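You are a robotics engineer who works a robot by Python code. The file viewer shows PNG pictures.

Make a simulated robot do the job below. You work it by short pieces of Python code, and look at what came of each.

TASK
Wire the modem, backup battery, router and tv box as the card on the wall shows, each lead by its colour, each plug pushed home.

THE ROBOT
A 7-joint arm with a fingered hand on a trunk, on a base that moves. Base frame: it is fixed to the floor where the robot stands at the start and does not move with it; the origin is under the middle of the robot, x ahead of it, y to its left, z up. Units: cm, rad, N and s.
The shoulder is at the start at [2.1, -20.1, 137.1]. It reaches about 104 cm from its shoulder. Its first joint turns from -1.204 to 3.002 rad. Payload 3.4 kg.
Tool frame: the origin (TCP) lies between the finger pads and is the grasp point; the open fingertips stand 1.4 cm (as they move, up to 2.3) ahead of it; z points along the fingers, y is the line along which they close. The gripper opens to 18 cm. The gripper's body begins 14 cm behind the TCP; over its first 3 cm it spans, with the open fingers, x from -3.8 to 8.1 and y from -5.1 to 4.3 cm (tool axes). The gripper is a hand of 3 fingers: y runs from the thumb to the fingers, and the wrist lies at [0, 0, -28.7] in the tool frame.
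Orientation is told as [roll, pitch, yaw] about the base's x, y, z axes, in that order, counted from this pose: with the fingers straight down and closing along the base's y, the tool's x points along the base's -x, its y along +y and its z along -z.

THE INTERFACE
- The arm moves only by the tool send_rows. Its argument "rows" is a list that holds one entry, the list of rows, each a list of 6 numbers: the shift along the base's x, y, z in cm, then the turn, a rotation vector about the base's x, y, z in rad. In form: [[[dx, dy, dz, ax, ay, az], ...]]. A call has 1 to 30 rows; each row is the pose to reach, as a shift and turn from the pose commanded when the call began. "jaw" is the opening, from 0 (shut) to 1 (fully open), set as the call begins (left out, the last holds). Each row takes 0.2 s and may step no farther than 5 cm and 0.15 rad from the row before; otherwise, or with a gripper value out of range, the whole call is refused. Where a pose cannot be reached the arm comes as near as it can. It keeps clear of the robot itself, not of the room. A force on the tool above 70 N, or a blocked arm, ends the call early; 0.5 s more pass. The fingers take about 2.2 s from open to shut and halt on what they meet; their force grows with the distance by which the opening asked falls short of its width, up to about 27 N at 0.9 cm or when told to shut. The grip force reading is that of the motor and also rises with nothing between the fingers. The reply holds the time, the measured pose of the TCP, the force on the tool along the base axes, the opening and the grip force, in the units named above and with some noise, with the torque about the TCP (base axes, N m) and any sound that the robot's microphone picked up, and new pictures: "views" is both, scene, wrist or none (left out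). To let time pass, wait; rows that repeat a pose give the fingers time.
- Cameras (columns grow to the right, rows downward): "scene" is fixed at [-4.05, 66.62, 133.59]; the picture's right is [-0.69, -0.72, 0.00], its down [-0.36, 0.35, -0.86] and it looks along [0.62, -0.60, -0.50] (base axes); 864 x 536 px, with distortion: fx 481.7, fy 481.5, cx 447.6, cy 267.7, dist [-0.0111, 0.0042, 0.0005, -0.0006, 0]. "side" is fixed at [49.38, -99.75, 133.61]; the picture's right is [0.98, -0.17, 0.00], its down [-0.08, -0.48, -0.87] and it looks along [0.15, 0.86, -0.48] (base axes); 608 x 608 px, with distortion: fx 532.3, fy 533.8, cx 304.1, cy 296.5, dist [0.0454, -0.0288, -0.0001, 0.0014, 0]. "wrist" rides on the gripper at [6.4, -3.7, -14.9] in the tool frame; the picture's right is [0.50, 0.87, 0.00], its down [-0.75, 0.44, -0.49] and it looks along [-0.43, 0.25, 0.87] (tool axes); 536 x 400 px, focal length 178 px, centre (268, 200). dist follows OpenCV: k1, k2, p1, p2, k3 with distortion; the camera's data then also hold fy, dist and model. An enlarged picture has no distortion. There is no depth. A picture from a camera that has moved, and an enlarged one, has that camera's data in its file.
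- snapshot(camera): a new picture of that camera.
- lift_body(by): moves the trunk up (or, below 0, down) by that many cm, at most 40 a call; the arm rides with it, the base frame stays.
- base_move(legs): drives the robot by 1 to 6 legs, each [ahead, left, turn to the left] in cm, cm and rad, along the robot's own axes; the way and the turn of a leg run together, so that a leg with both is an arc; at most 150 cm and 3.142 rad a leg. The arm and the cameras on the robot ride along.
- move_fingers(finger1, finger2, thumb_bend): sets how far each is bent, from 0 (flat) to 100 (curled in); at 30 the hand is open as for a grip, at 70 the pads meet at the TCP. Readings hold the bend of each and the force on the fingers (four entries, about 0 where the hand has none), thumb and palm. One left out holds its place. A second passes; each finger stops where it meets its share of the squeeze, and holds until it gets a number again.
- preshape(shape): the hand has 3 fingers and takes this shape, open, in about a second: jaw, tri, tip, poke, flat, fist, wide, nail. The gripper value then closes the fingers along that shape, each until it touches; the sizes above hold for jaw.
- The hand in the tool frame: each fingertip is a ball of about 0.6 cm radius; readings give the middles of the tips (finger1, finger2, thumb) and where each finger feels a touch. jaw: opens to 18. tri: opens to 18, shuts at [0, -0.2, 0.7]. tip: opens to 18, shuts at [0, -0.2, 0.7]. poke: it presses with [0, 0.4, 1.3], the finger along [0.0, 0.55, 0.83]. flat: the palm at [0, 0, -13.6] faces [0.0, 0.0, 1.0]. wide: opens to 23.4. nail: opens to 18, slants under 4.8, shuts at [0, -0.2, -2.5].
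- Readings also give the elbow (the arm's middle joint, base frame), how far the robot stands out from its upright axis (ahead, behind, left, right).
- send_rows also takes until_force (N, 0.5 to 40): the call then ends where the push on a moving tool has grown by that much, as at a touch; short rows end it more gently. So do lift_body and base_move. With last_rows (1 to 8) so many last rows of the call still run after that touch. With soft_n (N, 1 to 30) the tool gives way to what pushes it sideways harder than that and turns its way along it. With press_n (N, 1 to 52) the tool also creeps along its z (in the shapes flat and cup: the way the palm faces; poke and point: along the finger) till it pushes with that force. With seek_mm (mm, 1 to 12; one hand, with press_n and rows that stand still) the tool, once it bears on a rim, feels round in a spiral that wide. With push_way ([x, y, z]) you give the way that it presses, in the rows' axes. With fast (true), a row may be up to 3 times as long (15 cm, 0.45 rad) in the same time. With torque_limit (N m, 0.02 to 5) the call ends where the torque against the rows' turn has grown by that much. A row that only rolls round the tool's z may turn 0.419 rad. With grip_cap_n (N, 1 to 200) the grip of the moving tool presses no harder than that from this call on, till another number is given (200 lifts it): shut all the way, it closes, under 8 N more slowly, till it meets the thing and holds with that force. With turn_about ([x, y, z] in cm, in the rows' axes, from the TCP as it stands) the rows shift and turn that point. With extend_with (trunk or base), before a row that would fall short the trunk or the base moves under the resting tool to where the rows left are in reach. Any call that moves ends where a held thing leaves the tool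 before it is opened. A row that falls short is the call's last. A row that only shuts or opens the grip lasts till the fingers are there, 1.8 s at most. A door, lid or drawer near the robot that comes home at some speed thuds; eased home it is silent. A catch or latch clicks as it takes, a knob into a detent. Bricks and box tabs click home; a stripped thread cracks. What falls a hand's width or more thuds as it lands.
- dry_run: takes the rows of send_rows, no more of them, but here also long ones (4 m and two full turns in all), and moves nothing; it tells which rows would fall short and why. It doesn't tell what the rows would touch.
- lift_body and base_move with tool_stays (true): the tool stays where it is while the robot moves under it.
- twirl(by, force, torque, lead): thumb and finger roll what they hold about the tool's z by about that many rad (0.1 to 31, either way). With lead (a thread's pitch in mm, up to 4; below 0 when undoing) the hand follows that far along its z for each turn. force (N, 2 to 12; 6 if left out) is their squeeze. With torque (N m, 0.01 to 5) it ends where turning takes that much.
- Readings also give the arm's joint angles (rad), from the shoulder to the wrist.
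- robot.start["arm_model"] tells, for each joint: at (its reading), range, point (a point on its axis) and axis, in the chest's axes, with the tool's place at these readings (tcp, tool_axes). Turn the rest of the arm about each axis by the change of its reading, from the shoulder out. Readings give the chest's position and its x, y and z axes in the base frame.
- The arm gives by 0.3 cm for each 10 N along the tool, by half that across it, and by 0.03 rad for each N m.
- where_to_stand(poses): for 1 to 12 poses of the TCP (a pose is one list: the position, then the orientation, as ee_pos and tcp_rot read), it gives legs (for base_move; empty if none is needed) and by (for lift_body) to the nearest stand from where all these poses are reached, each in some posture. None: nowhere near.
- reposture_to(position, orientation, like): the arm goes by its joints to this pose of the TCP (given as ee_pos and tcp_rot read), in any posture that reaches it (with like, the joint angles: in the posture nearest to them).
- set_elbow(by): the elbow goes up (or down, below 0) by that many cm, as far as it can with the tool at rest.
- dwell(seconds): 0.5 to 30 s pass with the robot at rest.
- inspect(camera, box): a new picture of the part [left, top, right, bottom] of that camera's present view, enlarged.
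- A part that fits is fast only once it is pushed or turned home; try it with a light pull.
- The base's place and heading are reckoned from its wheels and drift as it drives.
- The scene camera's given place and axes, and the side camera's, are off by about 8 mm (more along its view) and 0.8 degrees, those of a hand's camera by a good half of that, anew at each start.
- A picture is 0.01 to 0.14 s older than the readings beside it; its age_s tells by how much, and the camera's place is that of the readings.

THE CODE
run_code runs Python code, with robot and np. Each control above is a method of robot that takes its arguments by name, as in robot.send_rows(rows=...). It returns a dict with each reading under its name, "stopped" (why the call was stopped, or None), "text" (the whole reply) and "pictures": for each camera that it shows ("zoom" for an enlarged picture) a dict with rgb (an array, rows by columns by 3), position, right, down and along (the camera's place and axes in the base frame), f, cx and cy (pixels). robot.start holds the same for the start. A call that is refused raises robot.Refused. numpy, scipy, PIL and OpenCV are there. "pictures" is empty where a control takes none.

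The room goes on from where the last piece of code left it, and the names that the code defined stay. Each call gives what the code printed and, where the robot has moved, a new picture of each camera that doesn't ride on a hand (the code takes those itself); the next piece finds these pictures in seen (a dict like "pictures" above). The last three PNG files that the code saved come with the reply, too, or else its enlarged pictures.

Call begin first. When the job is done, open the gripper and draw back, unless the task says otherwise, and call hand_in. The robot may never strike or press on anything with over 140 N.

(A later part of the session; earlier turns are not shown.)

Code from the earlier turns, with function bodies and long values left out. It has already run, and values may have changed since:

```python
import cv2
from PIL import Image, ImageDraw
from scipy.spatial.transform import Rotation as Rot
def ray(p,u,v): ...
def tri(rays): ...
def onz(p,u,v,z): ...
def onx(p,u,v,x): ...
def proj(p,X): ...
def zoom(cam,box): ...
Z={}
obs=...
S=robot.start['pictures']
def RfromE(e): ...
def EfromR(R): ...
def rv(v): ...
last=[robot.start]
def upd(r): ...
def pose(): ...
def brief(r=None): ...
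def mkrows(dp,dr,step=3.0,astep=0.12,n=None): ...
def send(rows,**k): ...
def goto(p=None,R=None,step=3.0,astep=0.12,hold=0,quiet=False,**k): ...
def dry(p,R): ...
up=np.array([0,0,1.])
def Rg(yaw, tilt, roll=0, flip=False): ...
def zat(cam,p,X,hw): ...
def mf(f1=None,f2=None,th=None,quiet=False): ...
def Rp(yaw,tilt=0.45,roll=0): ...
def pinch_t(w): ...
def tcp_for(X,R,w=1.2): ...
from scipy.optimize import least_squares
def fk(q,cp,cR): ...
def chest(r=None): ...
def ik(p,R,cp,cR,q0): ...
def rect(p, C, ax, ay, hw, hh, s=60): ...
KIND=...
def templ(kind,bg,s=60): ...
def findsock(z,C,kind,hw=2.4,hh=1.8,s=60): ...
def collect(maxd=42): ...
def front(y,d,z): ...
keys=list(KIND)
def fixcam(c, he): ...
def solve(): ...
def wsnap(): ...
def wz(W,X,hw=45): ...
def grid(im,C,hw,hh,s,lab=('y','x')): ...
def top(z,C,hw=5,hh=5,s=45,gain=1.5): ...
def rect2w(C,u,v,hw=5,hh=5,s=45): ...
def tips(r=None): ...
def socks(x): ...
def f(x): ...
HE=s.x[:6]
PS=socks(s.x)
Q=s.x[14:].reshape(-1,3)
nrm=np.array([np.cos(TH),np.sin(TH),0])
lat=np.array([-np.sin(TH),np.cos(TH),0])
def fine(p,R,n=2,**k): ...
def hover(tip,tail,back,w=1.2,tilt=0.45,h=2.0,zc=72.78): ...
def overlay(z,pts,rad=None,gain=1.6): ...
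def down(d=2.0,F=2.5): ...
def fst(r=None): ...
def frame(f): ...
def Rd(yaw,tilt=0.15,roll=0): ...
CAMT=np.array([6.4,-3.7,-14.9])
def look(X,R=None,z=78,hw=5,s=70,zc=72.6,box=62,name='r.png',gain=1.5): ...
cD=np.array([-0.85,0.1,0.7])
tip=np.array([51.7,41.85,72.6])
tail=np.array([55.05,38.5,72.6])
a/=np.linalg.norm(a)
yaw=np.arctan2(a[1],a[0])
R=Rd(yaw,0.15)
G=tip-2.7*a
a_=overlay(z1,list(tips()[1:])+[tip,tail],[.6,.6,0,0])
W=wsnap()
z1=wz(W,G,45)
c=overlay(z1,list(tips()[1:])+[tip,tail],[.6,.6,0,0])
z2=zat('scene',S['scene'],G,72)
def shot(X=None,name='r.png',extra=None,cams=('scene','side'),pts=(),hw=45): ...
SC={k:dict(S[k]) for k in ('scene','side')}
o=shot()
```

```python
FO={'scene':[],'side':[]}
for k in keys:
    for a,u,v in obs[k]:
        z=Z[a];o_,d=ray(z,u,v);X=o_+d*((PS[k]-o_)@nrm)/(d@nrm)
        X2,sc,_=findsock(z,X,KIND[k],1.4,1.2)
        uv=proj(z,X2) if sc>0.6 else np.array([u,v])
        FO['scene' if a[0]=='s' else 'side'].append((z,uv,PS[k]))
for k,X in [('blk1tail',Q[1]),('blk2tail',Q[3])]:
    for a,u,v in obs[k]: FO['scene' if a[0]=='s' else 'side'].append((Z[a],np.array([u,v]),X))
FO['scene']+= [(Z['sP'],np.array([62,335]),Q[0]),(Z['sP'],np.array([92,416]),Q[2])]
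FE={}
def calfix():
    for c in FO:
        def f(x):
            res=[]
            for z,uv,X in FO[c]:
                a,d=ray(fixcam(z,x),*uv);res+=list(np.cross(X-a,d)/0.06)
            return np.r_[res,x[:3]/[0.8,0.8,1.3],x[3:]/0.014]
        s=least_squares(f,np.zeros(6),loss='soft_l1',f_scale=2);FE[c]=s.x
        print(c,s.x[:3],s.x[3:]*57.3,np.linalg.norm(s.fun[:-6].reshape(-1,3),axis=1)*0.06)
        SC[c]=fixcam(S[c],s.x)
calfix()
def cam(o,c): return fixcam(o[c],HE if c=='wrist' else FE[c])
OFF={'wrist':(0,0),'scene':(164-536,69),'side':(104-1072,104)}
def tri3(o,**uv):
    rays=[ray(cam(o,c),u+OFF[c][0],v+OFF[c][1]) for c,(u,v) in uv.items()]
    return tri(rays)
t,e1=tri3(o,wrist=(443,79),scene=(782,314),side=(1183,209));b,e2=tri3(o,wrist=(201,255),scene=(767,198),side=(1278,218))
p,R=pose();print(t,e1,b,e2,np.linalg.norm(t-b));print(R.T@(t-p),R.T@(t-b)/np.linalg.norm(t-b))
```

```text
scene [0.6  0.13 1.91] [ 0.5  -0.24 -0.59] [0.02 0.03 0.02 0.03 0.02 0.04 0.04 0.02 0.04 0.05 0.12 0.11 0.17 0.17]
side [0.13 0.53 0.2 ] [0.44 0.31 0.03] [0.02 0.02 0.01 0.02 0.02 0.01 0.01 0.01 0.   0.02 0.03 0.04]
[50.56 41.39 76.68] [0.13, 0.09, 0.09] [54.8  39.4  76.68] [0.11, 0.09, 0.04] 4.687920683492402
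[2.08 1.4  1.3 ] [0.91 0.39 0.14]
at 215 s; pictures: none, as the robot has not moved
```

```python
p,R=pose();TT=R.T@(t-p);AT=R.T@(t-b)/np.linalg.norm(t-b)
def align(Rc,at,target):
    a=Rc@at;ya=np.arctan2(target[1],target[0])-np.arctan2(a[1],a[0]);R1=rv([0,0,ya])@Rc
    a=R1@at;ax=np.cross(a,target);s_=np.linalg.norm(ax)
    return (rv(ax/s_*np.arcsin(s_)) if s_>1e-9 else np.eye(3))@R1
RI=align(R,AT,nrm);print(EfromR(RI))
goto(p+[1,-2,6],None,step=1.5)
goto([62,30,84],rv([0,0,-1.3])@R,step=1.5,astep=0.1);fst()
r=goto(PS['b9']-7*nrm+[0,0,4]-RI@TT,RI,step=1.5,astep=0.1);fst();print(r['joint angles'])
fine(PS['b9']-3*nrm-RI@TT,RI,step=1);fst()
p,R=pose();o=shot(p+R@TT-1.5*nrm,pts=[p+R@TT])
```

```text
[ 0.1   0.11 -2.62]
t 216.3 p [53.75, 38.01, 83.56] e [0.104, 0.11, -0.024] F [-0.9, -0.5, -0.9] w 7.14 gf 8.6 ff [0.1, 8.7, 0.1, 0.0, 8.5, 0.0] stop None
t 219.6 p [62.02, 29.84, 83.93] e [0.105, 0.107, -1.324] F [0.0, -0.4, 0.2] w 7.14 gf 8.5 ff [0.0, 8.5, 0.1, 0.0, 8.2, 0.0] stop None
   [100.0, 67.0, 72.0] [[-3.81, -2.14, -7.01], [-0.77, 1.23, 0.93], [0.0, -0.34, 0.64]] [0.0, 8.5, 0.1, 0.0, 8.2, 0.0] [None, [-0.52, 0.87, 0.91], [-0.08, -0.07, 0.66]] F [0.0, -0.4, 0.2] [62.02, 29.84, 83.93]
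t 223.3 p [72.27, 19.2, 81.73] e [0.105, 0.116, -2.615] F [-0.4, 0.3, -0.3] w 7.14 gf 8.5 ff [0.1, 8.3, 0.0, 0.0, 8.1, 0.0] stop None
   [100.0, 67.0, 72.0] [[-3.81, -2.14, -7.01], [-0.77, 1.23, 0.93], [0.0, -0.34, 0.64]] [0.1, 8.3, 0.0, 0.0, 8.1, 0.0] [None, [-0.6, 0.94, 0.9], [-0.09, -0.06, 0.69]] F [-0.4, 0.3, -0.3] [72.27, 19.2, 81.73]
[1.491, 0.183, -1.375, 1.552, 1.185, -1.712, 2.356]
t 226.8 p [76.36, 19.44, 77.58] e [0.106, 0.109, -2.616] F [0.0, 0.2, -0.2] w 7.14 gf 8.2 ff [0.0, 8.3, 0.0, 0.0, 8.0, 0.1] stop None
   [100.0, 67.0, 72.0] [[-3.81, -2.14, -7.01], [-0.77, 1.23, 0.93], [0.03, -0.41, 0.46]] [0.0, 8.3, 0.0, 0.0, 8.0, 0.1] [None, [-0.61, 0.88, 0.9], [-0.1, -0.11, 0.63]] F [0.0, 0.2, -0.2] [76.36, 19.44, 77.58]
at 228 s; pictures: scene, side, r.png
```

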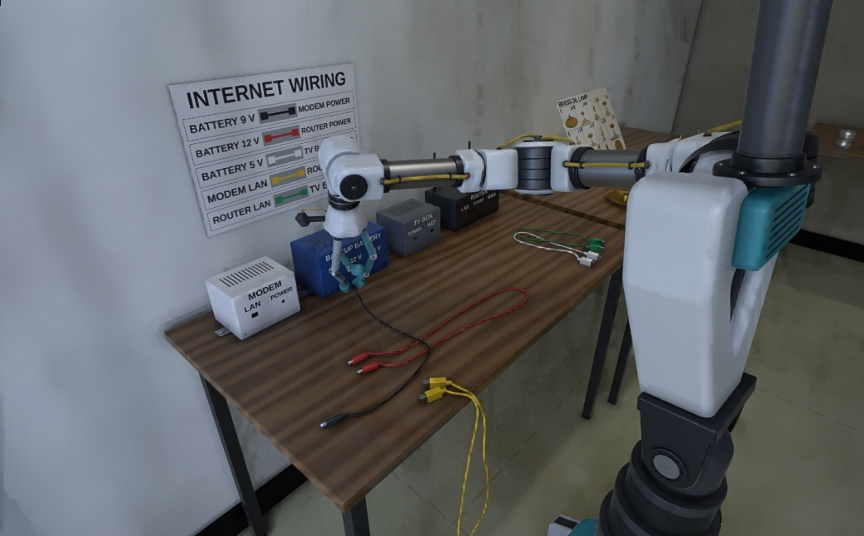

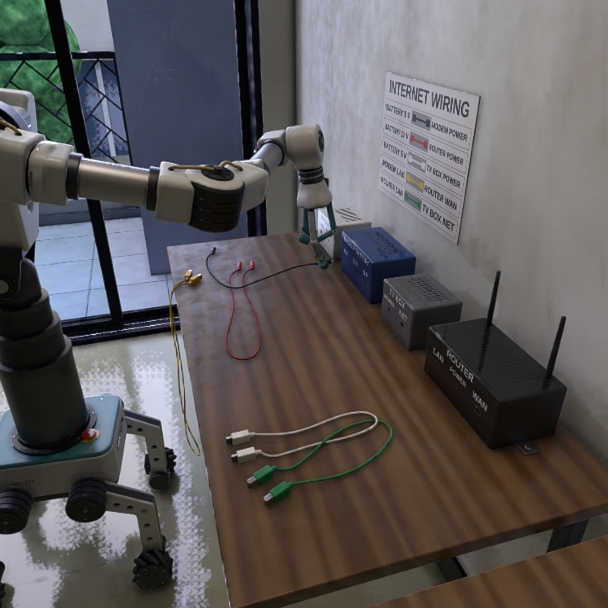

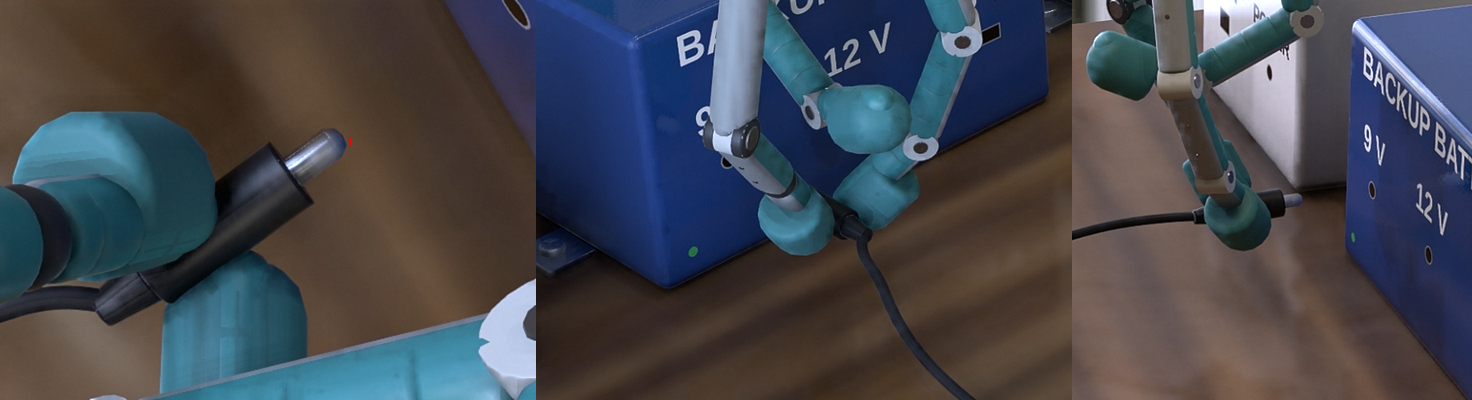

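```python
t,e1=tri3(o,wrist=(341,134),side=(1302,199));b,e2=tri3(o,wrist=(102,310),side=(1193,217))
p,R=pose();print(t,e1,b,e2,np.linalg.norm(t-b));print(R.T@(t-p),R.T@(t-b)/np.linalg.norm(t-b),TT,AT)
def rel(X,k): d=np.array(X)-PS[k];return np.array([d@nrm,d@lat,d[2]])
print(rel(t,'b9'),rel(b,'b9'))
VW={}
def sview(k,gap=1.0,cams=('wrist','side','scene'),span=3.6,N=500,L=4.9,name='r.png',gain=1.6,draw=True):
    # views of socket k, each camera re-centred on the socket as it sees it; drawn: the socket's axis, with ticks each cm
    Xc=PS[k]-nrm*(gap+L)/2;W=wsnap();ims=[];VW.clear()
    for j,c in enumerate(cams):
        z=wz(W,Xc,48) if c=='wrist' else zat(c,SC[c],Xc,72 if c=='scene' else 50)
        cc=fixcam(z,HE if c=='wrist' else FE[c])
        X,sc,_=findsock(cc,PS[k],KIND[k],1.6,1.6)
        good=sc>0.72 and np.linalg.norm(X-PS[k])<0.9
        print(c,'socket seen at',rel(X,k),round(sc,2),good)
        if good and c=='wrist':
            d=PS[k]-cc['position'];d/=np.linalg.norm(d);e=PS[k]-X;cc['position']=cc['position']+e-d*(e@d)
        # virtual camera at the same place, looking at Xc, socket axis to the right/up as it comes
        al=Xc-cc['position'];D=np.linalg.norm(al);al/=D
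        ri=(nrm-al*(nrm@al)) if c=='wrist' else np.cross(al,up);ri/=np.linalg.norm(ri);dn=np.cross(al,ri)
        v=dict(position=cc['position'],right=ri,down=dn,along=al,f=N/2/span*D,cx=N/2-.5,cy=N/2-.5)
        im=rect(cc,Xc,ri,-dn,span,span,N/2/span+1e-6)[:N,:N]
        im=np.ascontiguousarray(np.clip(255*(im/255.*gain)**0.85,0,255).astype(np.uint8))
        if draw:
            for s_ in [0,gap,gap+L]:
                cv2.drawMarker(im,tuple(int(round(x)) for x in proj(v,PS[k]-nrm*s_)),(255,0,0),cv2.MARKER_CROSS,9,1)
        VW[c]=(v,j*N);ims.append(im)
    Image.fromarray(np.hstack(ims)).save(name)
def vtri(**uv): return tri([ray(VW[c][0],u-VW[c][1],v) for c,(u,v) in uv.items()])
TT=R.T@(t-p);AT=R.T@(t-b)/np.linalg.norm(t-b);RI=align(R,AT,nrm)
fine(PS['b9']-1*nrm-RI@TT,RI,step=0.5);sview('b9',1.0,L=4.75)
```

```text
[78.94 19.35 76.54] [0.03, 0.03] [74.22 18.74 76.37] [0.05, 0.05] 4.7577922447824115
[2.06 1.22 1.4 ] [0.92 0.38 0.1 ] [2.08 1.4  1.3 ] [0.91 0.39 0.14]
[-2.97  0.1  -0.1 ] [-7.72  0.   -0.27]
t 232.9 p [78.39, 19.61, 77.85] e [0.09, 0.067, -2.635] F [-0.8, -0.4, 0.8] w 7.14 gf 8.1 ff [0.1, 8.1, 0.0, 0.0, 8.0, 0.1] stop None
wrist socket seen at [-0.   -0.56  0.71] 0.08 False
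side socket seen at [-0.   -0.09  0.03] 0.83 True
scene socket seen at [-0.    0.02 -0.02] 0.22 False
at 233 s; pictures: scene, side, r.png
```

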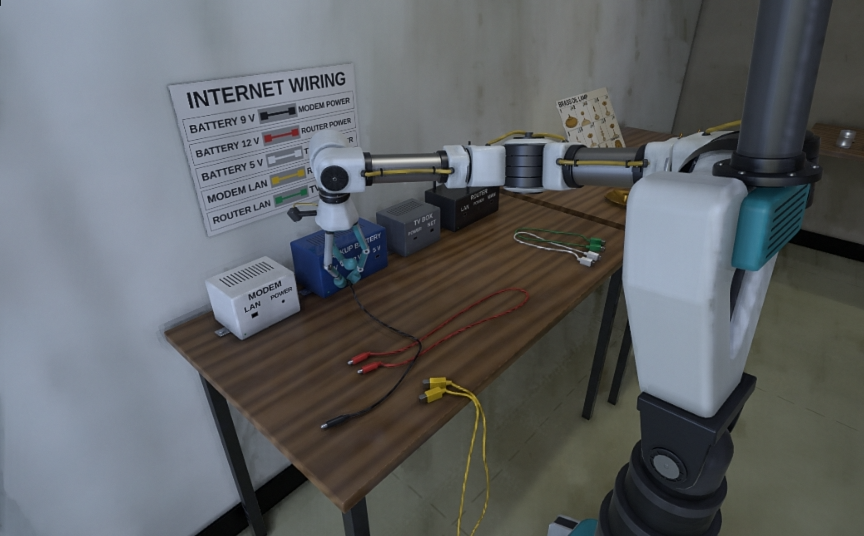

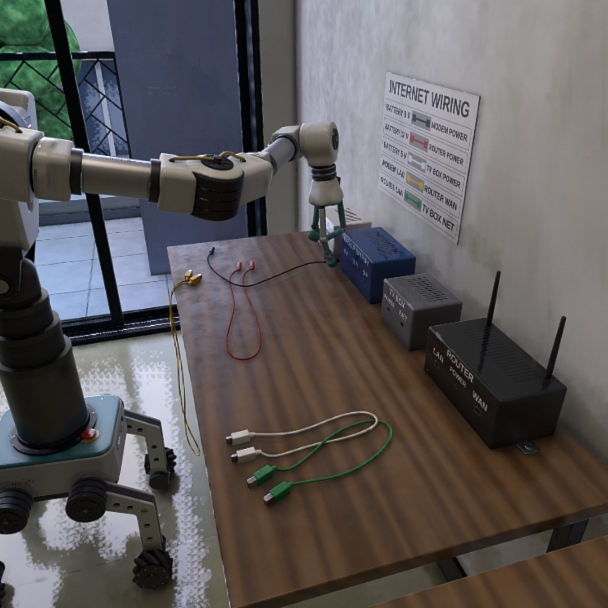

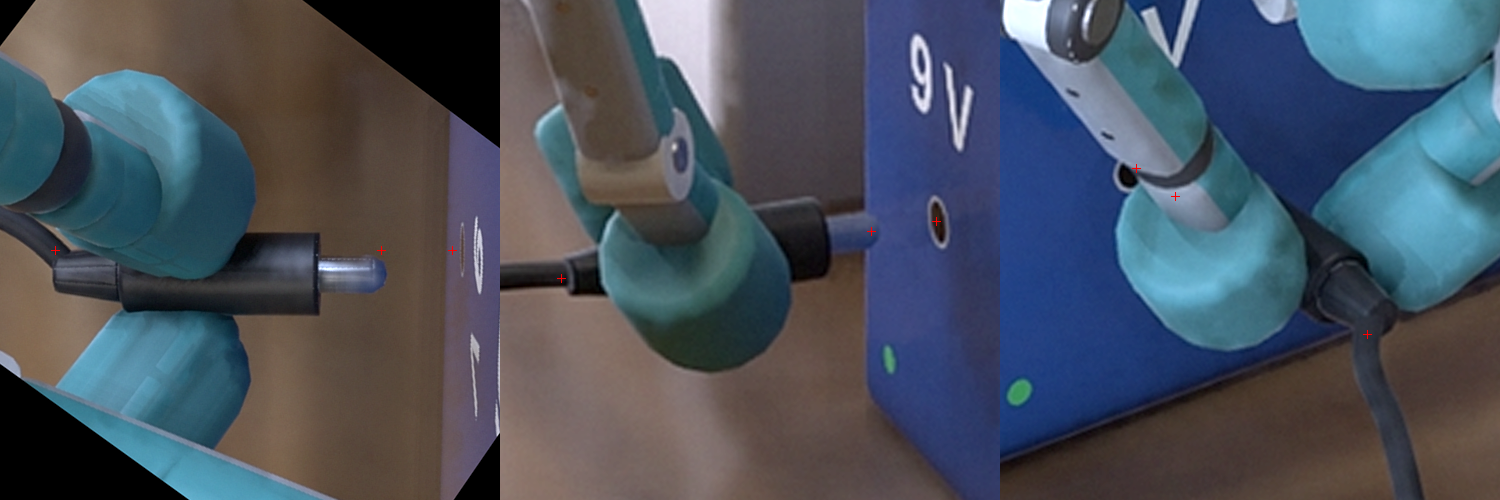

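```python
t,e1=vtri(wrist=(386,274),side=(878,231));b,e2=vtri(wrist=(53,273),side=(568,275),scene=(1382,318))
print(rel(t,'b9'),e1,rel(b,'b9'),e2)
p,R=pose();print(rel(p+R@TT,'b9'),R.T@(t-p),TT)
def nudge(dn=0,dl=0,dz=0,hold=3,**k):
    d=dn*nrm+dl*lat+dz*up
    r=send(mkrows(d,[0,0,0],step=0.25)+[list(map(float,np.r_[d,0,0,0]))]*hold,**k);brief();return r
e=rel(t,'b9');nudge(0.4,-e[1],-e[2]);sview('b9',0.55,L=4.75)
```

```text
[-0.97 -0.31  0.13] [0.04, 0.04] [-5.75 -0.28  0.18] [0.02, 0.01, 0.02]
[-0.97  0.    0.07] [1.96 1.51 1.36] [2.06 1.22 1.4 ]
t 234.7 p [78.78, 19.8, 77.52] e [0.09, 0.07, -2.635] F [0.7, 0.4, 0.4] w 7.14 gf 7.9 ff [0.1, 8.1, 0.0, 0.1, 8.0, 0.1] stop None
wrist socket seen at [-0.  -0.3  0.8] 0.05 False
side socket seen at [-0.   -0.1   0.03] 0.78 True
scene socket seen at [-0.   -0.36 -0.32] 0.17 False
at 235 s; pictures: scene, side, r.png
```

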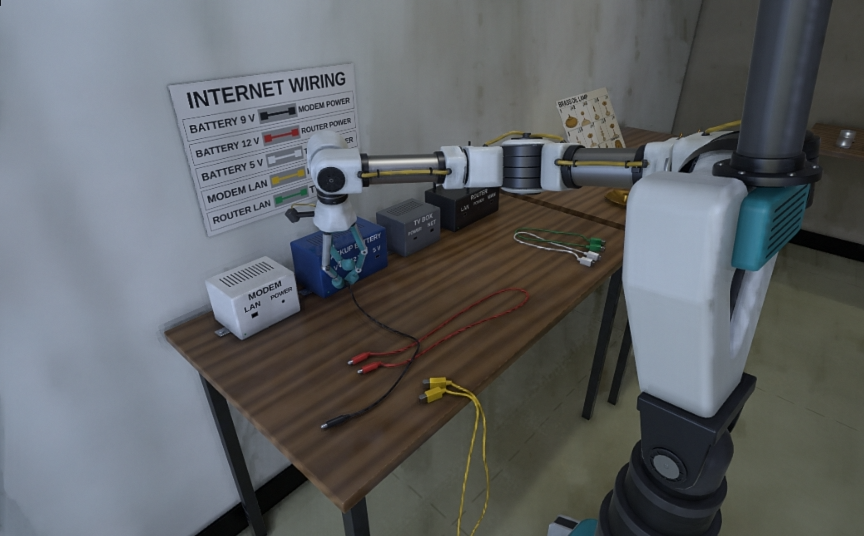

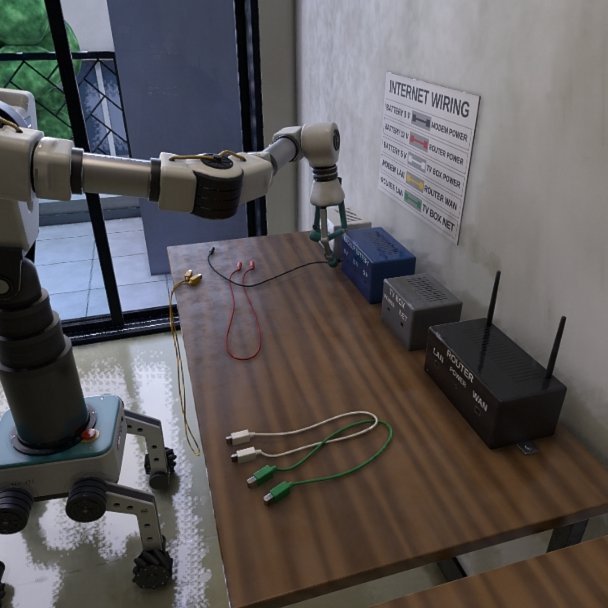

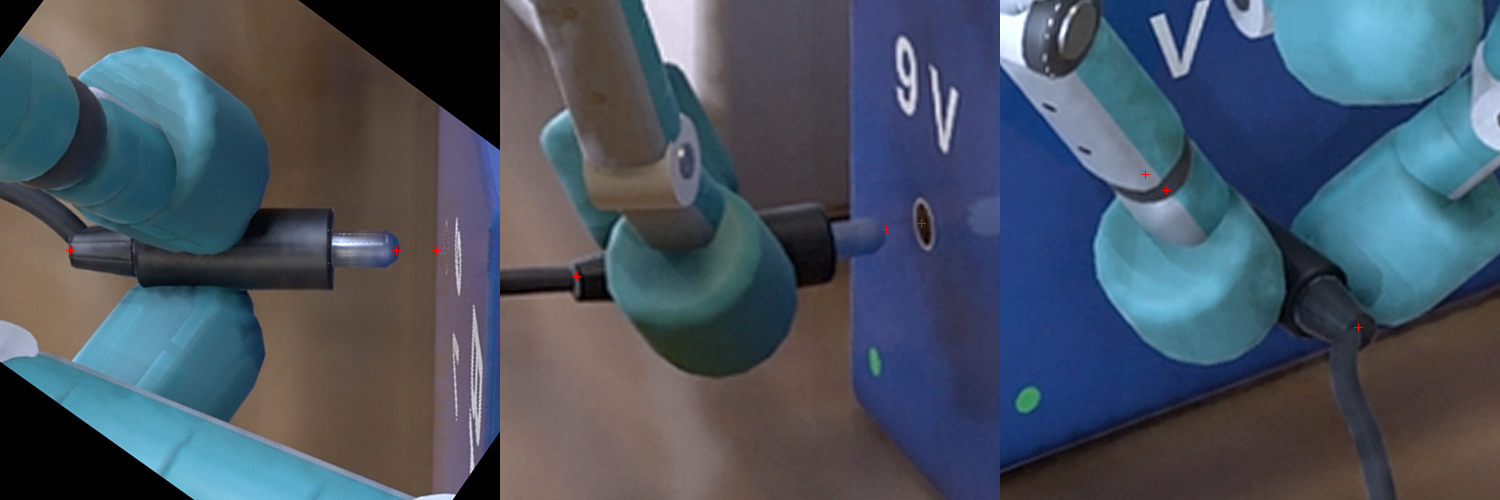

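```python
nudge(0,-0.02,0.07)
def push(d,F=5,step=0.1,k=None):
    p0=pose()[0];r=send(mkrows(d*nrm,[0,0,0],step=step),until_force=F)
    F_=np.array(r['force']);dp=pose()[0]-p0
    print('moved',np.array([dp@nrm,dp@lat,dp[2]]),'F(n,l,z)',np.array([F_@nrm,F_@lat,F_[2]]),r['stopped'],[l for l in r['text'].split('\n') if 'sound' in l or 'hear' in l or 'click' in l]);fst();return r
r=push(1.5,5);sview('b9',-0.6,L=4.75,draw=False)
```

```text
t 236.1 p [78.77, 19.84, 77.62] e [0.091, 0.068, -2.636] F [-0.6, -0.4, -0.4] w 7.14 gf 7.8 ff [0.0, 8.2, 0.0, 0.0, 8.0, 0.0] stop None
moved [ 0.68 -0.1   0.18] F(n,l,z) [ 0.03 -0.61  0.5 ] stopped in row 11: the held thing left the tool; the commanded pose is now the measured one []
   [100.0, 71.0, 69.0] [[-3.81, -2.14, -7.01], [-0.15, 0.21, 0.65], [0.0, -0.84, 0.64]] [0.0, 0.0, 0.1, 0.0, 0.0, 0.1] None F [0.1, -0.6, 0.5] [79.46, 19.81, 77.8]
wrist socket seen at [ 0.   -0.6  -0.56] 0.07 False
side socket seen at [ 0.   -0.08  0.02] 0.78 True
scene socket seen at [0.   0.3  0.28] 0.18 False
at 239 s; pictures: scene, side, r.png
```

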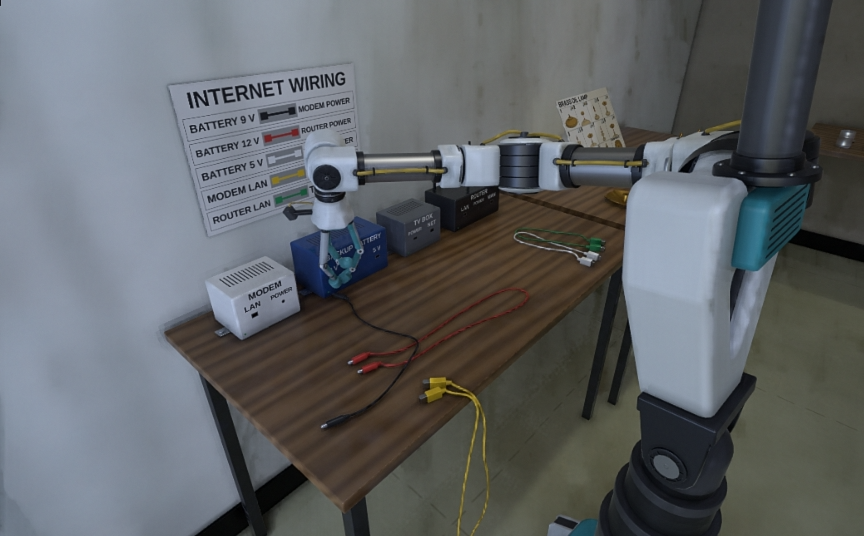

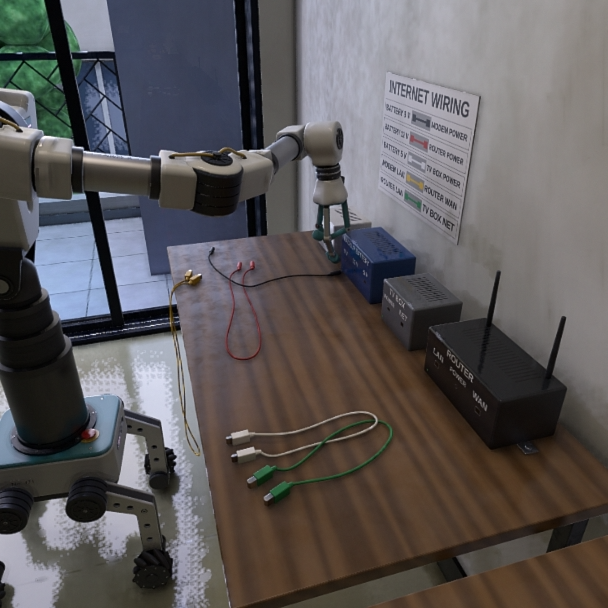

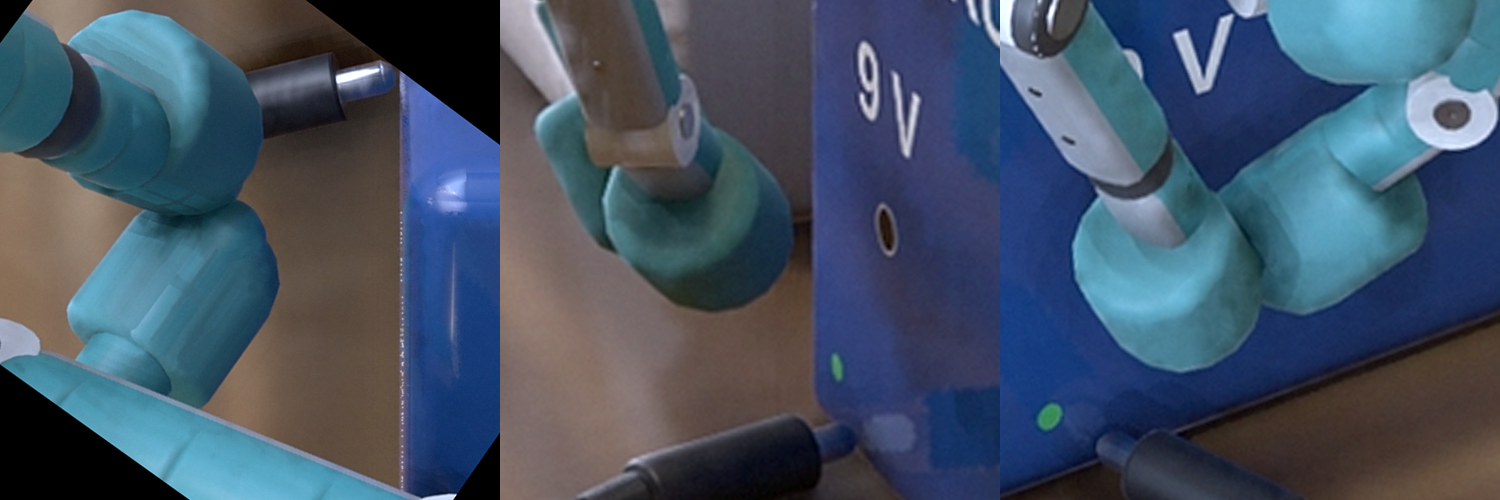

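```python
goto(pose()[0]-5*nrm+[0,0,3],None,step=1.5)
mf(None,50,50,quiet=True)
goto([62,25,92],RfromE([0,0,0.8]))
mf(55,50,50,quiet=True);mf(55,50,50,quiet=True)
ims=[]
for sh,js in [('flat',[None,0.3]),('fist',[None]),('poke',[None,0.0])]:
    r=upd(robot.preshape(shape=sh))
    for j in js:
        r=send([[0]*6]*3,**({} if j is None else {'jaw':j}));print(sh,j,r['shape'],r['gripper_width'],r['fingertips'],r['bend'])
        p,R=pose();z=zat('scene',SC['scene'],p+[0,0,7],110)
        ims.append(z['rgb'][:,264:600])
Image.fromarray(np.hstack(ims)).save('r.png')
```

```text
t 240.4 p [74.53, 19.39, 80.73] e [0.091, 0.072, -2.637] F [0.0, -0.5, 0.1] w 7.24 gf 0.1 ff [0.0, 0.0, 0.1, 0.1, 0.0, 0.0] stop None
t 245.2 p [69.95, 21.47, 85.2] e [0.038, 0.075, 2.585] F [0.1, -0.5, -0.3] w 7.56 gf 0.0 ff [0.0, 0.1, 0.0, 0.0, 0.1, 0.0] stop None
flat None flat 0.0 [[-0.23, 0.77, 2.11], [-0.05, -0.29, 1.98], [0.01, 8.03, -1.88]] [68.0, 69.0, 0.0]
flat 0.3 flat 0.0 [[-0.23, 0.77, 2.11], [-0.05, -0.29, 1.98], [-0.05, 8.07, -1.99]] [68.0, 69.0, 0.0]
fist None fist 0.0 [[-4.14, -2.55, -11.76], [3.67, -2.03, -14.26], [-0.02, 8.39, -3.4]] [100.0, 100.0, 70.0]
poke None poke 0.0 [[1.42, 0.85, -4.62], [-1.36, 0.72, -4.58], [-0.04, -0.03, 0.72]] [74.0, 75.0, 70.0]
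poke 0.0 poke 0.0 [[1.42, 0.85, -4.62], [-1.36, 0.72, -4.58], [-0.04, -0.03, 0.72]] [74.0, 75.0, 70.0]
at 261 s; pictures: scene, side, r.png
```

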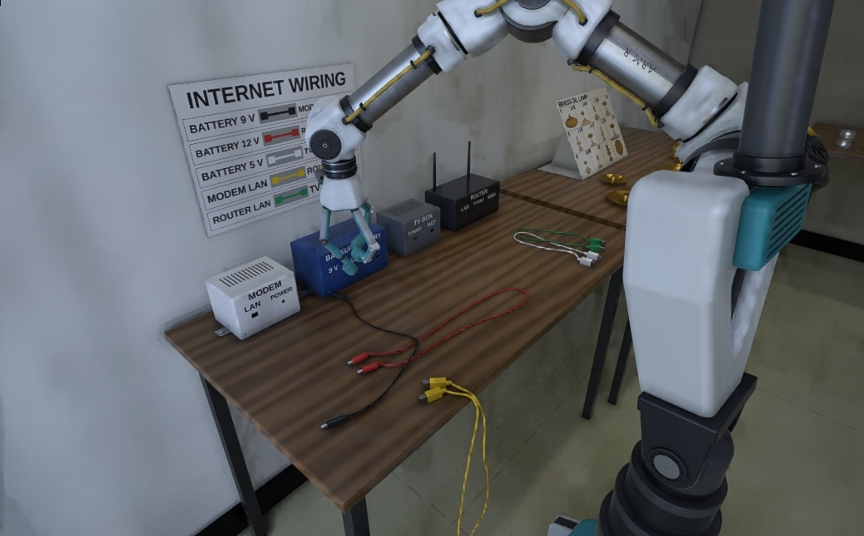

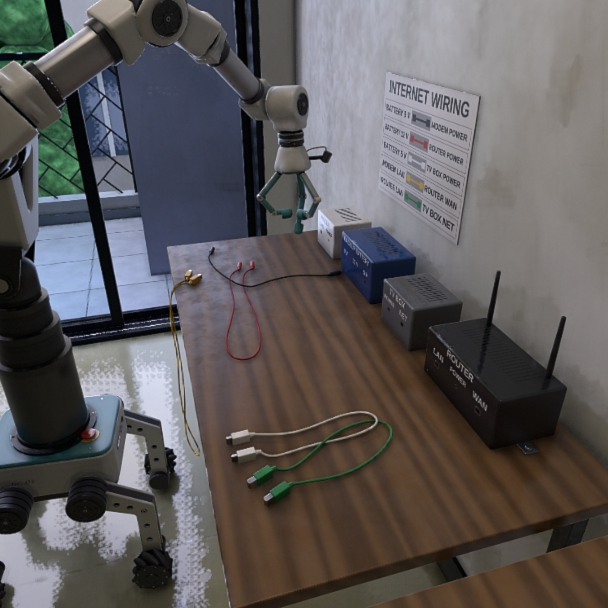

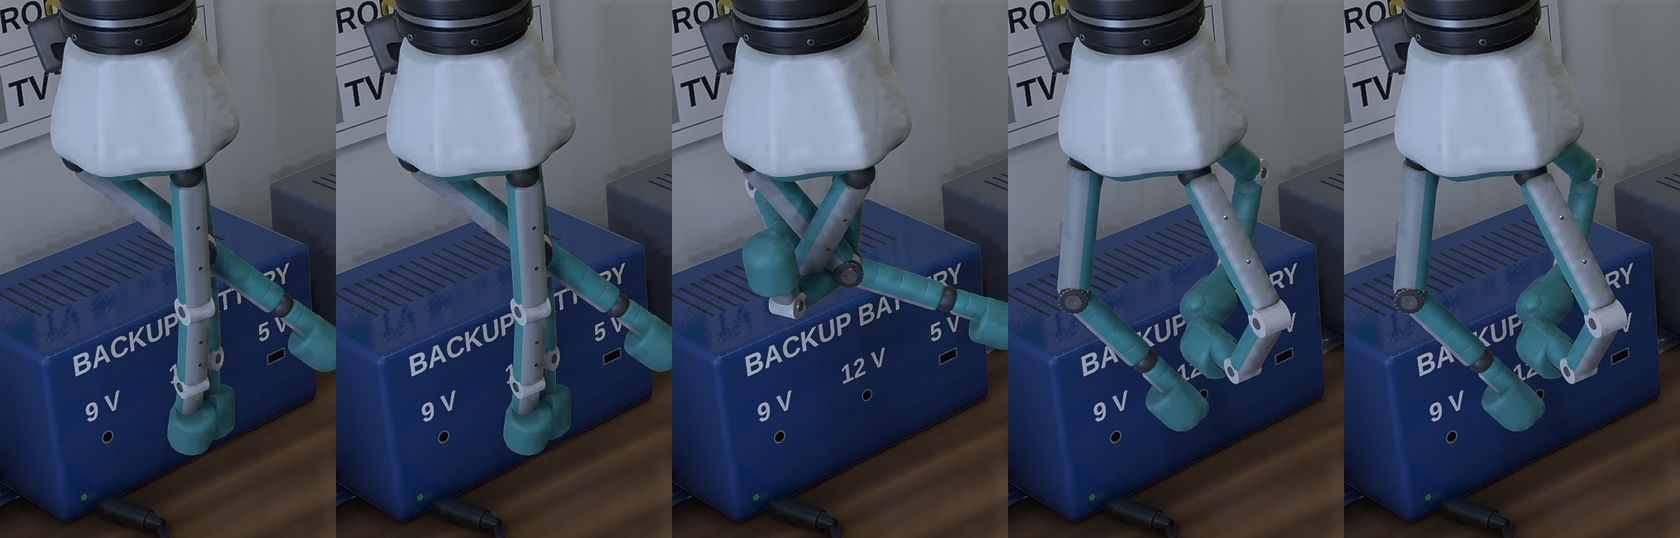

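```python
print(last[0]['joint angles'],last[0]['elbow'])
def path(p,R,step=3.0,astep=0.12):
    p0,Rc=pose();q7=last[0]['joint angles'][6]
    dp=np.zeros(3) if p is None else np.array(p,float)-p0
    if R is None: R=Rc
    D=R@Rc.T;q=Rot.from_matrix(D).as_quat();psi=2*np.arctan2(q[2],q[3]);psi=(psi+np.pi)%(2*np.pi)-np.pi
    sw=Rot.from_matrix(rv([0,0,-psi])@D).as_rotvec()
    if abs(psi)>0.3:
        p1=p0+dp;sh=np.array(last[0]['chest position'])[:2]+[2,-19]
        b0=np.arctan2(*(p0[:2]-sh)[::-1]);b1=np.arctan2(*(p1[:2]-sh)[::-1]);qq=q7+0.9*(b1-b0)
        if abs(qq-psi)>2.9: psi=min([psi,psi-2*np.pi,psi+2*np.pi],key=lambda a:abs(qq-a))
    n=int(max(1,np.ceil(np.linalg.norm(dp)/step),np.ceil(np.hypot(psi,np.linalg.norm(sw))/astep)))
    return [(dp*s,rv([0,0,psi*s])@rv(sw*s)) for s in (np.arange(n)+1)/n]
def goto(p=None,R=None,step=3.0,astep=0.12,hold=0,quiet=False,**k):
    L=path(p,R,step,astep);d0=np.zeros(3);D0=np.eye(3)
    while L:
        ch=L[:20];L=L[20:]
        rows=[list(map(float,np.r_[d-d0,Rot.from_matrix(D@D0.T).as_rotvec()])) for d,D in ch]
        if not L: rows+= [rows[-1]]*hold
        r=send(rows,**k);d0,D0=ch[-1]
        if r['stopped']: break
    if 'short' in r['text']: print([l for l in r['text'].split('\n') if 'short' in l])
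    if p is not None and np.linalg.norm(pose()[0]-p)>1.0 and not r['stopped']: print('WARNING off target',pose()[0]-p)
    if not quiet: brief(r)
    return r
r=goto([66,18,88],RfromE([0,0,-1.5]));print(r['joint angles'],r['elbow'])
```

```text
[2.363, -0.323, -2.55, 1.333, 2.676, -0.939, 3.025] [41.95, 6.46, 132.86]
t 265.1 p [66.08, 18.04, 87.93] e [-0.003, 0.007, -1.502] F [-0.2, 0.3, 0.4] w 0.0 gf 0.0 ff [0.0, 0.0, 0.0, 0.0, 0.0, 0.0] stop None
[2.187, 0.171, -2.04, 1.656, 2.04, -1.187, 1.206] [46.96, -11.22, 128.56]
at 265 s; pictures: scene, side
```

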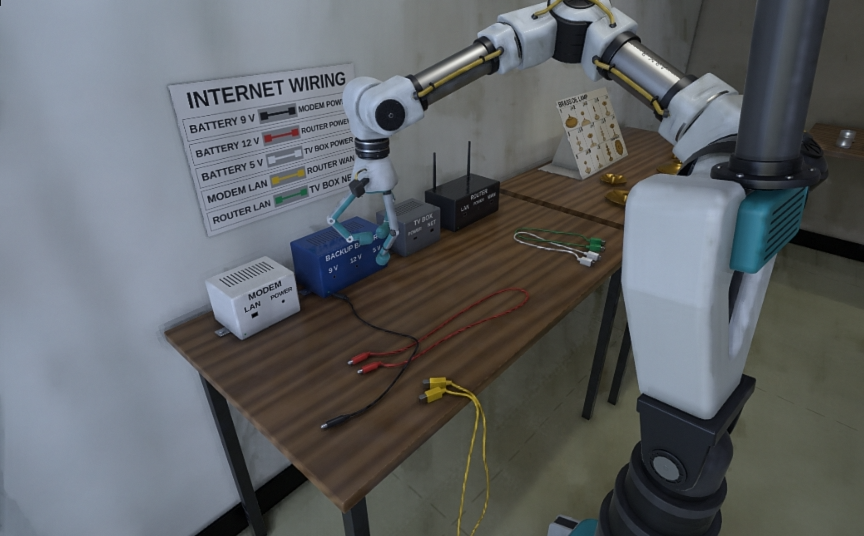

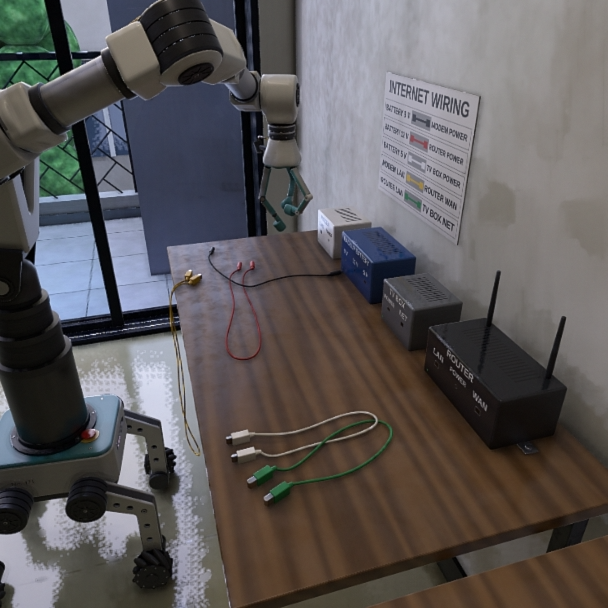

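```python
r=upd(robot.preshape(shape='jaw'));send([[0]*6]*3,jaw=0.3)
fine(np.array([70,19,84.]),RI)
print(last[0]['joint angles'])
def nl(d): return np.array([d@nrm,d@lat,d[2]])
p0=pose()[0];t0=last[0]['time_s']
for i in range(8):
    r=send([list(np.r_[0.15*nrm,0,0,0])]);print(round(r['time_s']-t0,1),nl(pose()[0]-p0),r['tcp_rot'])
for i in range(2):
    r=upd(robot.dwell(seconds=0.5));print('dw',nl(pose()[0]-p0))
r=send(mkrows(-1.2*nrm,[0,0,0],step=0.1));print('back',nl(pose()[0]-p0))
r=upd(robot.dwell(seconds=1));print('dw',nl(pose()[0]-p0))
r=send(mkrows(0.6*nrm,[0,0,0],step=0.1),until_force=5);print('fwd',nl(pose()[0]-p0))
r=send(mkrows(0.6*nrm,[0,0,0],step=0.1),until_force=5);print('fwd',nl(pose()[0]-p0))
r=upd(robot.dwell(seconds=1));print('dw',nl(pose()[0]-p0))
for d in [0.1,0.1,0.1,-0.1,-0.1,-0.1]:
    r=send([[0,0,d,0,0,0]]*2);print('z',d,nl(pose()[0]-p0))
for d in [0.1,0.1,0.1,-0.1,-0.1,-0.1]:
    r=send([list(np.r_[d*lat,0,0,0])]*2);print('l',d,nl(pose()[0]-p0))
```

```text
t 272.6 p [70.03, 19.05, 84.0] e [0.095, 0.078, -2.637] F [0.1, -0.3, 0.5] w 5.33 gf 0.0 ff [0.0, 0.0, 0.1, 0.0, 0.0, 0.0] stop None
[2.211, 0.012, -2.238, 1.587, 2.019, -1.002, 2.363]
0.7 [-0.07  0.12  0.02] [0.095, 0.078, -2.637]
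1.2 [ 0.12 -0.01  0.1 ] [0.095, 0.078, -2.637]
1.8 [0.31 0.11 0.08] [0.095, 0.078, -2.637]
2.4 [0.54 0.1  0.05] [0.095, 0.078, -2.637]
3.1 [ 0.63 -0.07 -0.01] [0.095, 0.078, -2.637]
3.7 [0.87 0.13 0.04] [0.093, 0.079, -2.637]
4.3 [0.85 0.11 0.04] [0.095, 0.078, -2.637]
4.8 [ 1.14  0.03 -0.02] [0.094, 0.079, -2.637]
dw [1.16 0.   0.  ]
dw [1.16 0.   0.01]
back [-0.1   0.08  0.02]
dw [-0.   -0.03 -0.01]
fwd [ 0.6   0.07 -0.01]
fwd [ 1.08  0.1  -0.05]
dw [ 1.11  0.09 -0.07]
z 0.1 [ 1.12 -0.16  0.03]
z 0.1 [ 1.18 -0.05  0.19]
z 0.1 [1.04 0.09 0.33]
z -0.1 [1.13 0.13 0.29]
z -0.1 [1.31 0.09 0.23]
z -0.1 [ 1.07  0.11 -0.01]
l 0.1 [ 1.27  0.03 -0.04]
l 0.1 [1.33 0.29 0.  ]
l 0.1 [ 1.1   0.35 -0.01]
l -0.1 [1.11 0.18 0.01]
l -0.1 [1.16 0.25 0.  ]
l -0.1 [1.09 0.17 0.08]
at 294 s; pictures: scene, side
```

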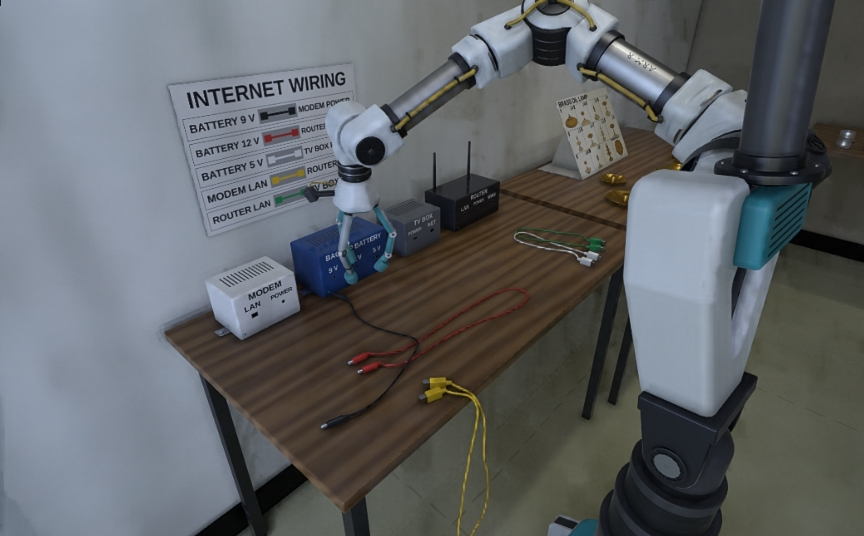

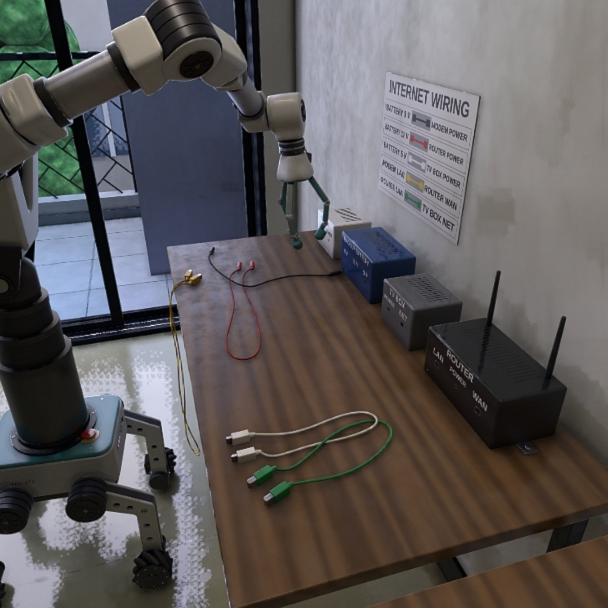

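```python
KF={'p':np.array(last[0]['ee_pos'],float),'v':0.01}
def kf(r,d=None):
    z=np.array(r['ee_pos'],float)
    if d is None or r['stopped'] or np.linalg.norm(KF['p']+d-z)>0.5: KF['p']=z;KF['v']=0.008;return
    KF['p']=KF['p']+d;KF['v']+=(0.006*np.linalg.norm(d))**2+0.0001
    if np.linalg.norm(r['force'])<3:
        K=KF['v']/(KF['v']+0.008);KF['p']=KF['p']+K*(z-KF['p']);KF['v']*=1-K
def send(rows,**k):
    r=upd(robot.send_rows(rows=[rows],**k))
    free=not any(a in k for a in ('press_n','soft_n','turn_about','seek_mm'))
    if np.linalg.norm(rows[-1][3:])>0.1: KF['v']+=0.003
    if np.abs(np.array(rows)).max()>0 or not free or r['stopped']: kf(r,np.array(rows[-1][:3]) if free else None)
    return r
def pose(): return KF['p'].copy(),RfromE(last[0]['tcp_rot'])
def tips(r=None):
    p,R=pose();return np.array([p+R@np.array(t) for t in last[0]['fingertips']])
def settle(n=4):
    for i in range(n): send([[0,0,0.04*(-1)**i,0,0,0]])
def denoise(pic):
    pic=dict(pic);pic['position']=np.array(pic['position'])+KF['p']-np.array(last[0]['ee_pos']);return pic
def wsnap():
    upd(robot.dwell(seconds=0.5))
    return denoise(robot.snapshot(camera='wrist')['pictures']['wrist'])
def wz(W,X,hw=45): return denoise(zat('wrist',fixcam(W,HE),X,hw))
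def fine(p,R,**k):
    r=goto(p,R,quiet=True,**k)
    if not r['stopped']:
        settle(2);goto(p,R,quiet=True,hold=1)
    brief();return last[0]
fine(np.array([68,-3,76.]),RfromE([0,0,-1.5]))
mf(50,62,50)
fine(np.array([68,-3,73.8]),None)
for i in range(6):
    r=send([[0,0,-0.1,0,0,0]]);print(round(KF['p'][2],2),end='');fst()
for i in range(4): upd(robot.dwell(seconds=0.5));fst()
goto(pose()[0]+[0,0,2],None)
```

```text
t 297.9 p [68.0, -3.08, 76.01] e [-0.006, -0.001, -1.497] F [-0.5, 0.2, 0.1] w 5.33 gf 0.0 ff [0.1, 0.0, 0.0, 0.0, 0.1, 0.0] stop None
[50.0, 62.0, 50.0] [[4.37, 2.48, 0.7], [-2.07, 1.26, 0.74], [-0.05, -5.05, 0.69]] [0.0, 0.0, 0.0, 0.0, 0.1, 0.0] 7.32 0.0 None
t 301.0 p [68.09, -2.87, 73.92] e [0.001, 0.001, -1.5] F [-0.1, 0.2, -0.4] w 7.37 gf 0.0 ff [0.1, 0.0, 0.1, 0.0, 0.0, 0.0] stop None
73.73   [50.0, 62.0, 50.0] [[4.37, 2.48, 0.7], [-2.07, 1.26, 0.74], [-0.05, -5.05, 0.69]] [0.0, 0.0, 0.1, 0.0, 0.0, 0.0] None F [-0.4, 0.2, -1.0] [68.05, -3.01, 73.8]
73.65   [50.0, 62.0, 50.0] [[4.37, 2.48, 0.7], [-2.07, 1.26, 0.74], [-0.05, -5.05, 0.69]] [0.1, 0.0, 0.0, 0.0, 0.0, 0.1] None F [0.7, 0.2, 1.1] [68.06, -3.01, 73.78]
73.56   [50.0, 62.0, 50.0] [[4.37, 2.48, 0.7], [-2.07, 1.26, 0.74], [-0.05, -5.05, 0.69]] [0.1, 0.1, 0.0, 0.0, 0.1, 0.1] None F [-0.1, -0.1, -0.6] [68.12, -3.0, 73.6]
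73.47   [50.0, 62.0, 50.0] [[4.37, 2.48, 0.7], [-2.07, 1.26, 0.74], [-0.05, -5.05, 0.69]] [0.1, 0.1, 0.0, 0.0, 0.0, 0.1] None F [-0.6, 0.1, -0.4] [68.12, -3.07, 73.57]
73.39   [50.0, 62.0, 50.0] [[4.37, 2.48, 0.7], [-2.07, 1.26, 0.74], [-0.05, -5.05, 0.69]] [0.0, 0.0, 0.1, 0.1, 0.0, 0.0] None F [-1.0, -0.1, -0.2] [68.12, -3.07, 73.57]
73.31   [50.0, 62.0, 50.0] [[4.42, 2.6, 0.74], [-2.07, 1.26, 0.74], [-0.05, -5.05, 0.69]] [1.1, 1.8, 0.0, 0.1, 0.0, 0.1] [[4.56, 2.49, 1.38], [-2.2, 1.26, 1.43], None] F [-0.7, -0.8, 2.5] [68.13, -2.89, 73.42]
   [49.0, 62.0, 50.0] [[4.57, 2.68, 0.76], [-1.97, 1.25, 0.82], [-0.05, -5.05, 0.69]] [0.1, 3.8, 0.1, 0.0, 0.0, 0.1] [None, [-2.2, 1.09, 1.48], None] F [-0.9, -1.0, 4.0] [68.13, -2.9, 73.45]
   [50.0, 62.0, 50.0] [[4.5, 2.66, 0.66], [-2.22, 1.14, 0.56], [-0.05, -5.05, 0.69]] [1.6, 0.1, 0.0, 0.0, 0.9, 0.0] [[4.73, 2.54, 1.41], None, [-0.03, -5.38, 1.39]] F [1.1, -1.8, 2.7] [68.05, -2.83, 73.44]
   [50.0, 62.0, 50.0] [[4.44, 2.61, 0.86], [-2.23, 1.15, 0.78], [0.05, -5.26, 0.7]] [1.5, 2.6, 0.0, 0.1, 0.1, 0.0] [[4.59, 2.63, 1.43], [-2.28, 1.2, 1.49], None] F [0.4, -1.2, 4.0] [68.15, -2.91, 73.51]
   [50.0, 62.0, 50.0] [[4.52, 2.51, 0.7], [-2.1, 1.28, 0.68], [0.05, -5.06, 0.71]] [0.0, 0.7, 0.1, 0.1, 1.8, 0.0] [None, [-2.28, 1.05, 1.36], [-0.02, -5.4, 1.33]] F [0.5, -0.2, 2.3] [68.07, -2.92, 73.4]
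t 307.0 p [68.09, -2.83, 74.13] e [0.002, -0.002, -1.499] F [-0.1, 0.1, -0.1] w 7.44 gf 0.1 ff [0.1, 0.0, 0.0, 0.0, 0.0, 0.0] stop stopped in row 1: the held thing left the tool; the commanded pose is now the measured one
at 307 s; pictures: scene, side
```

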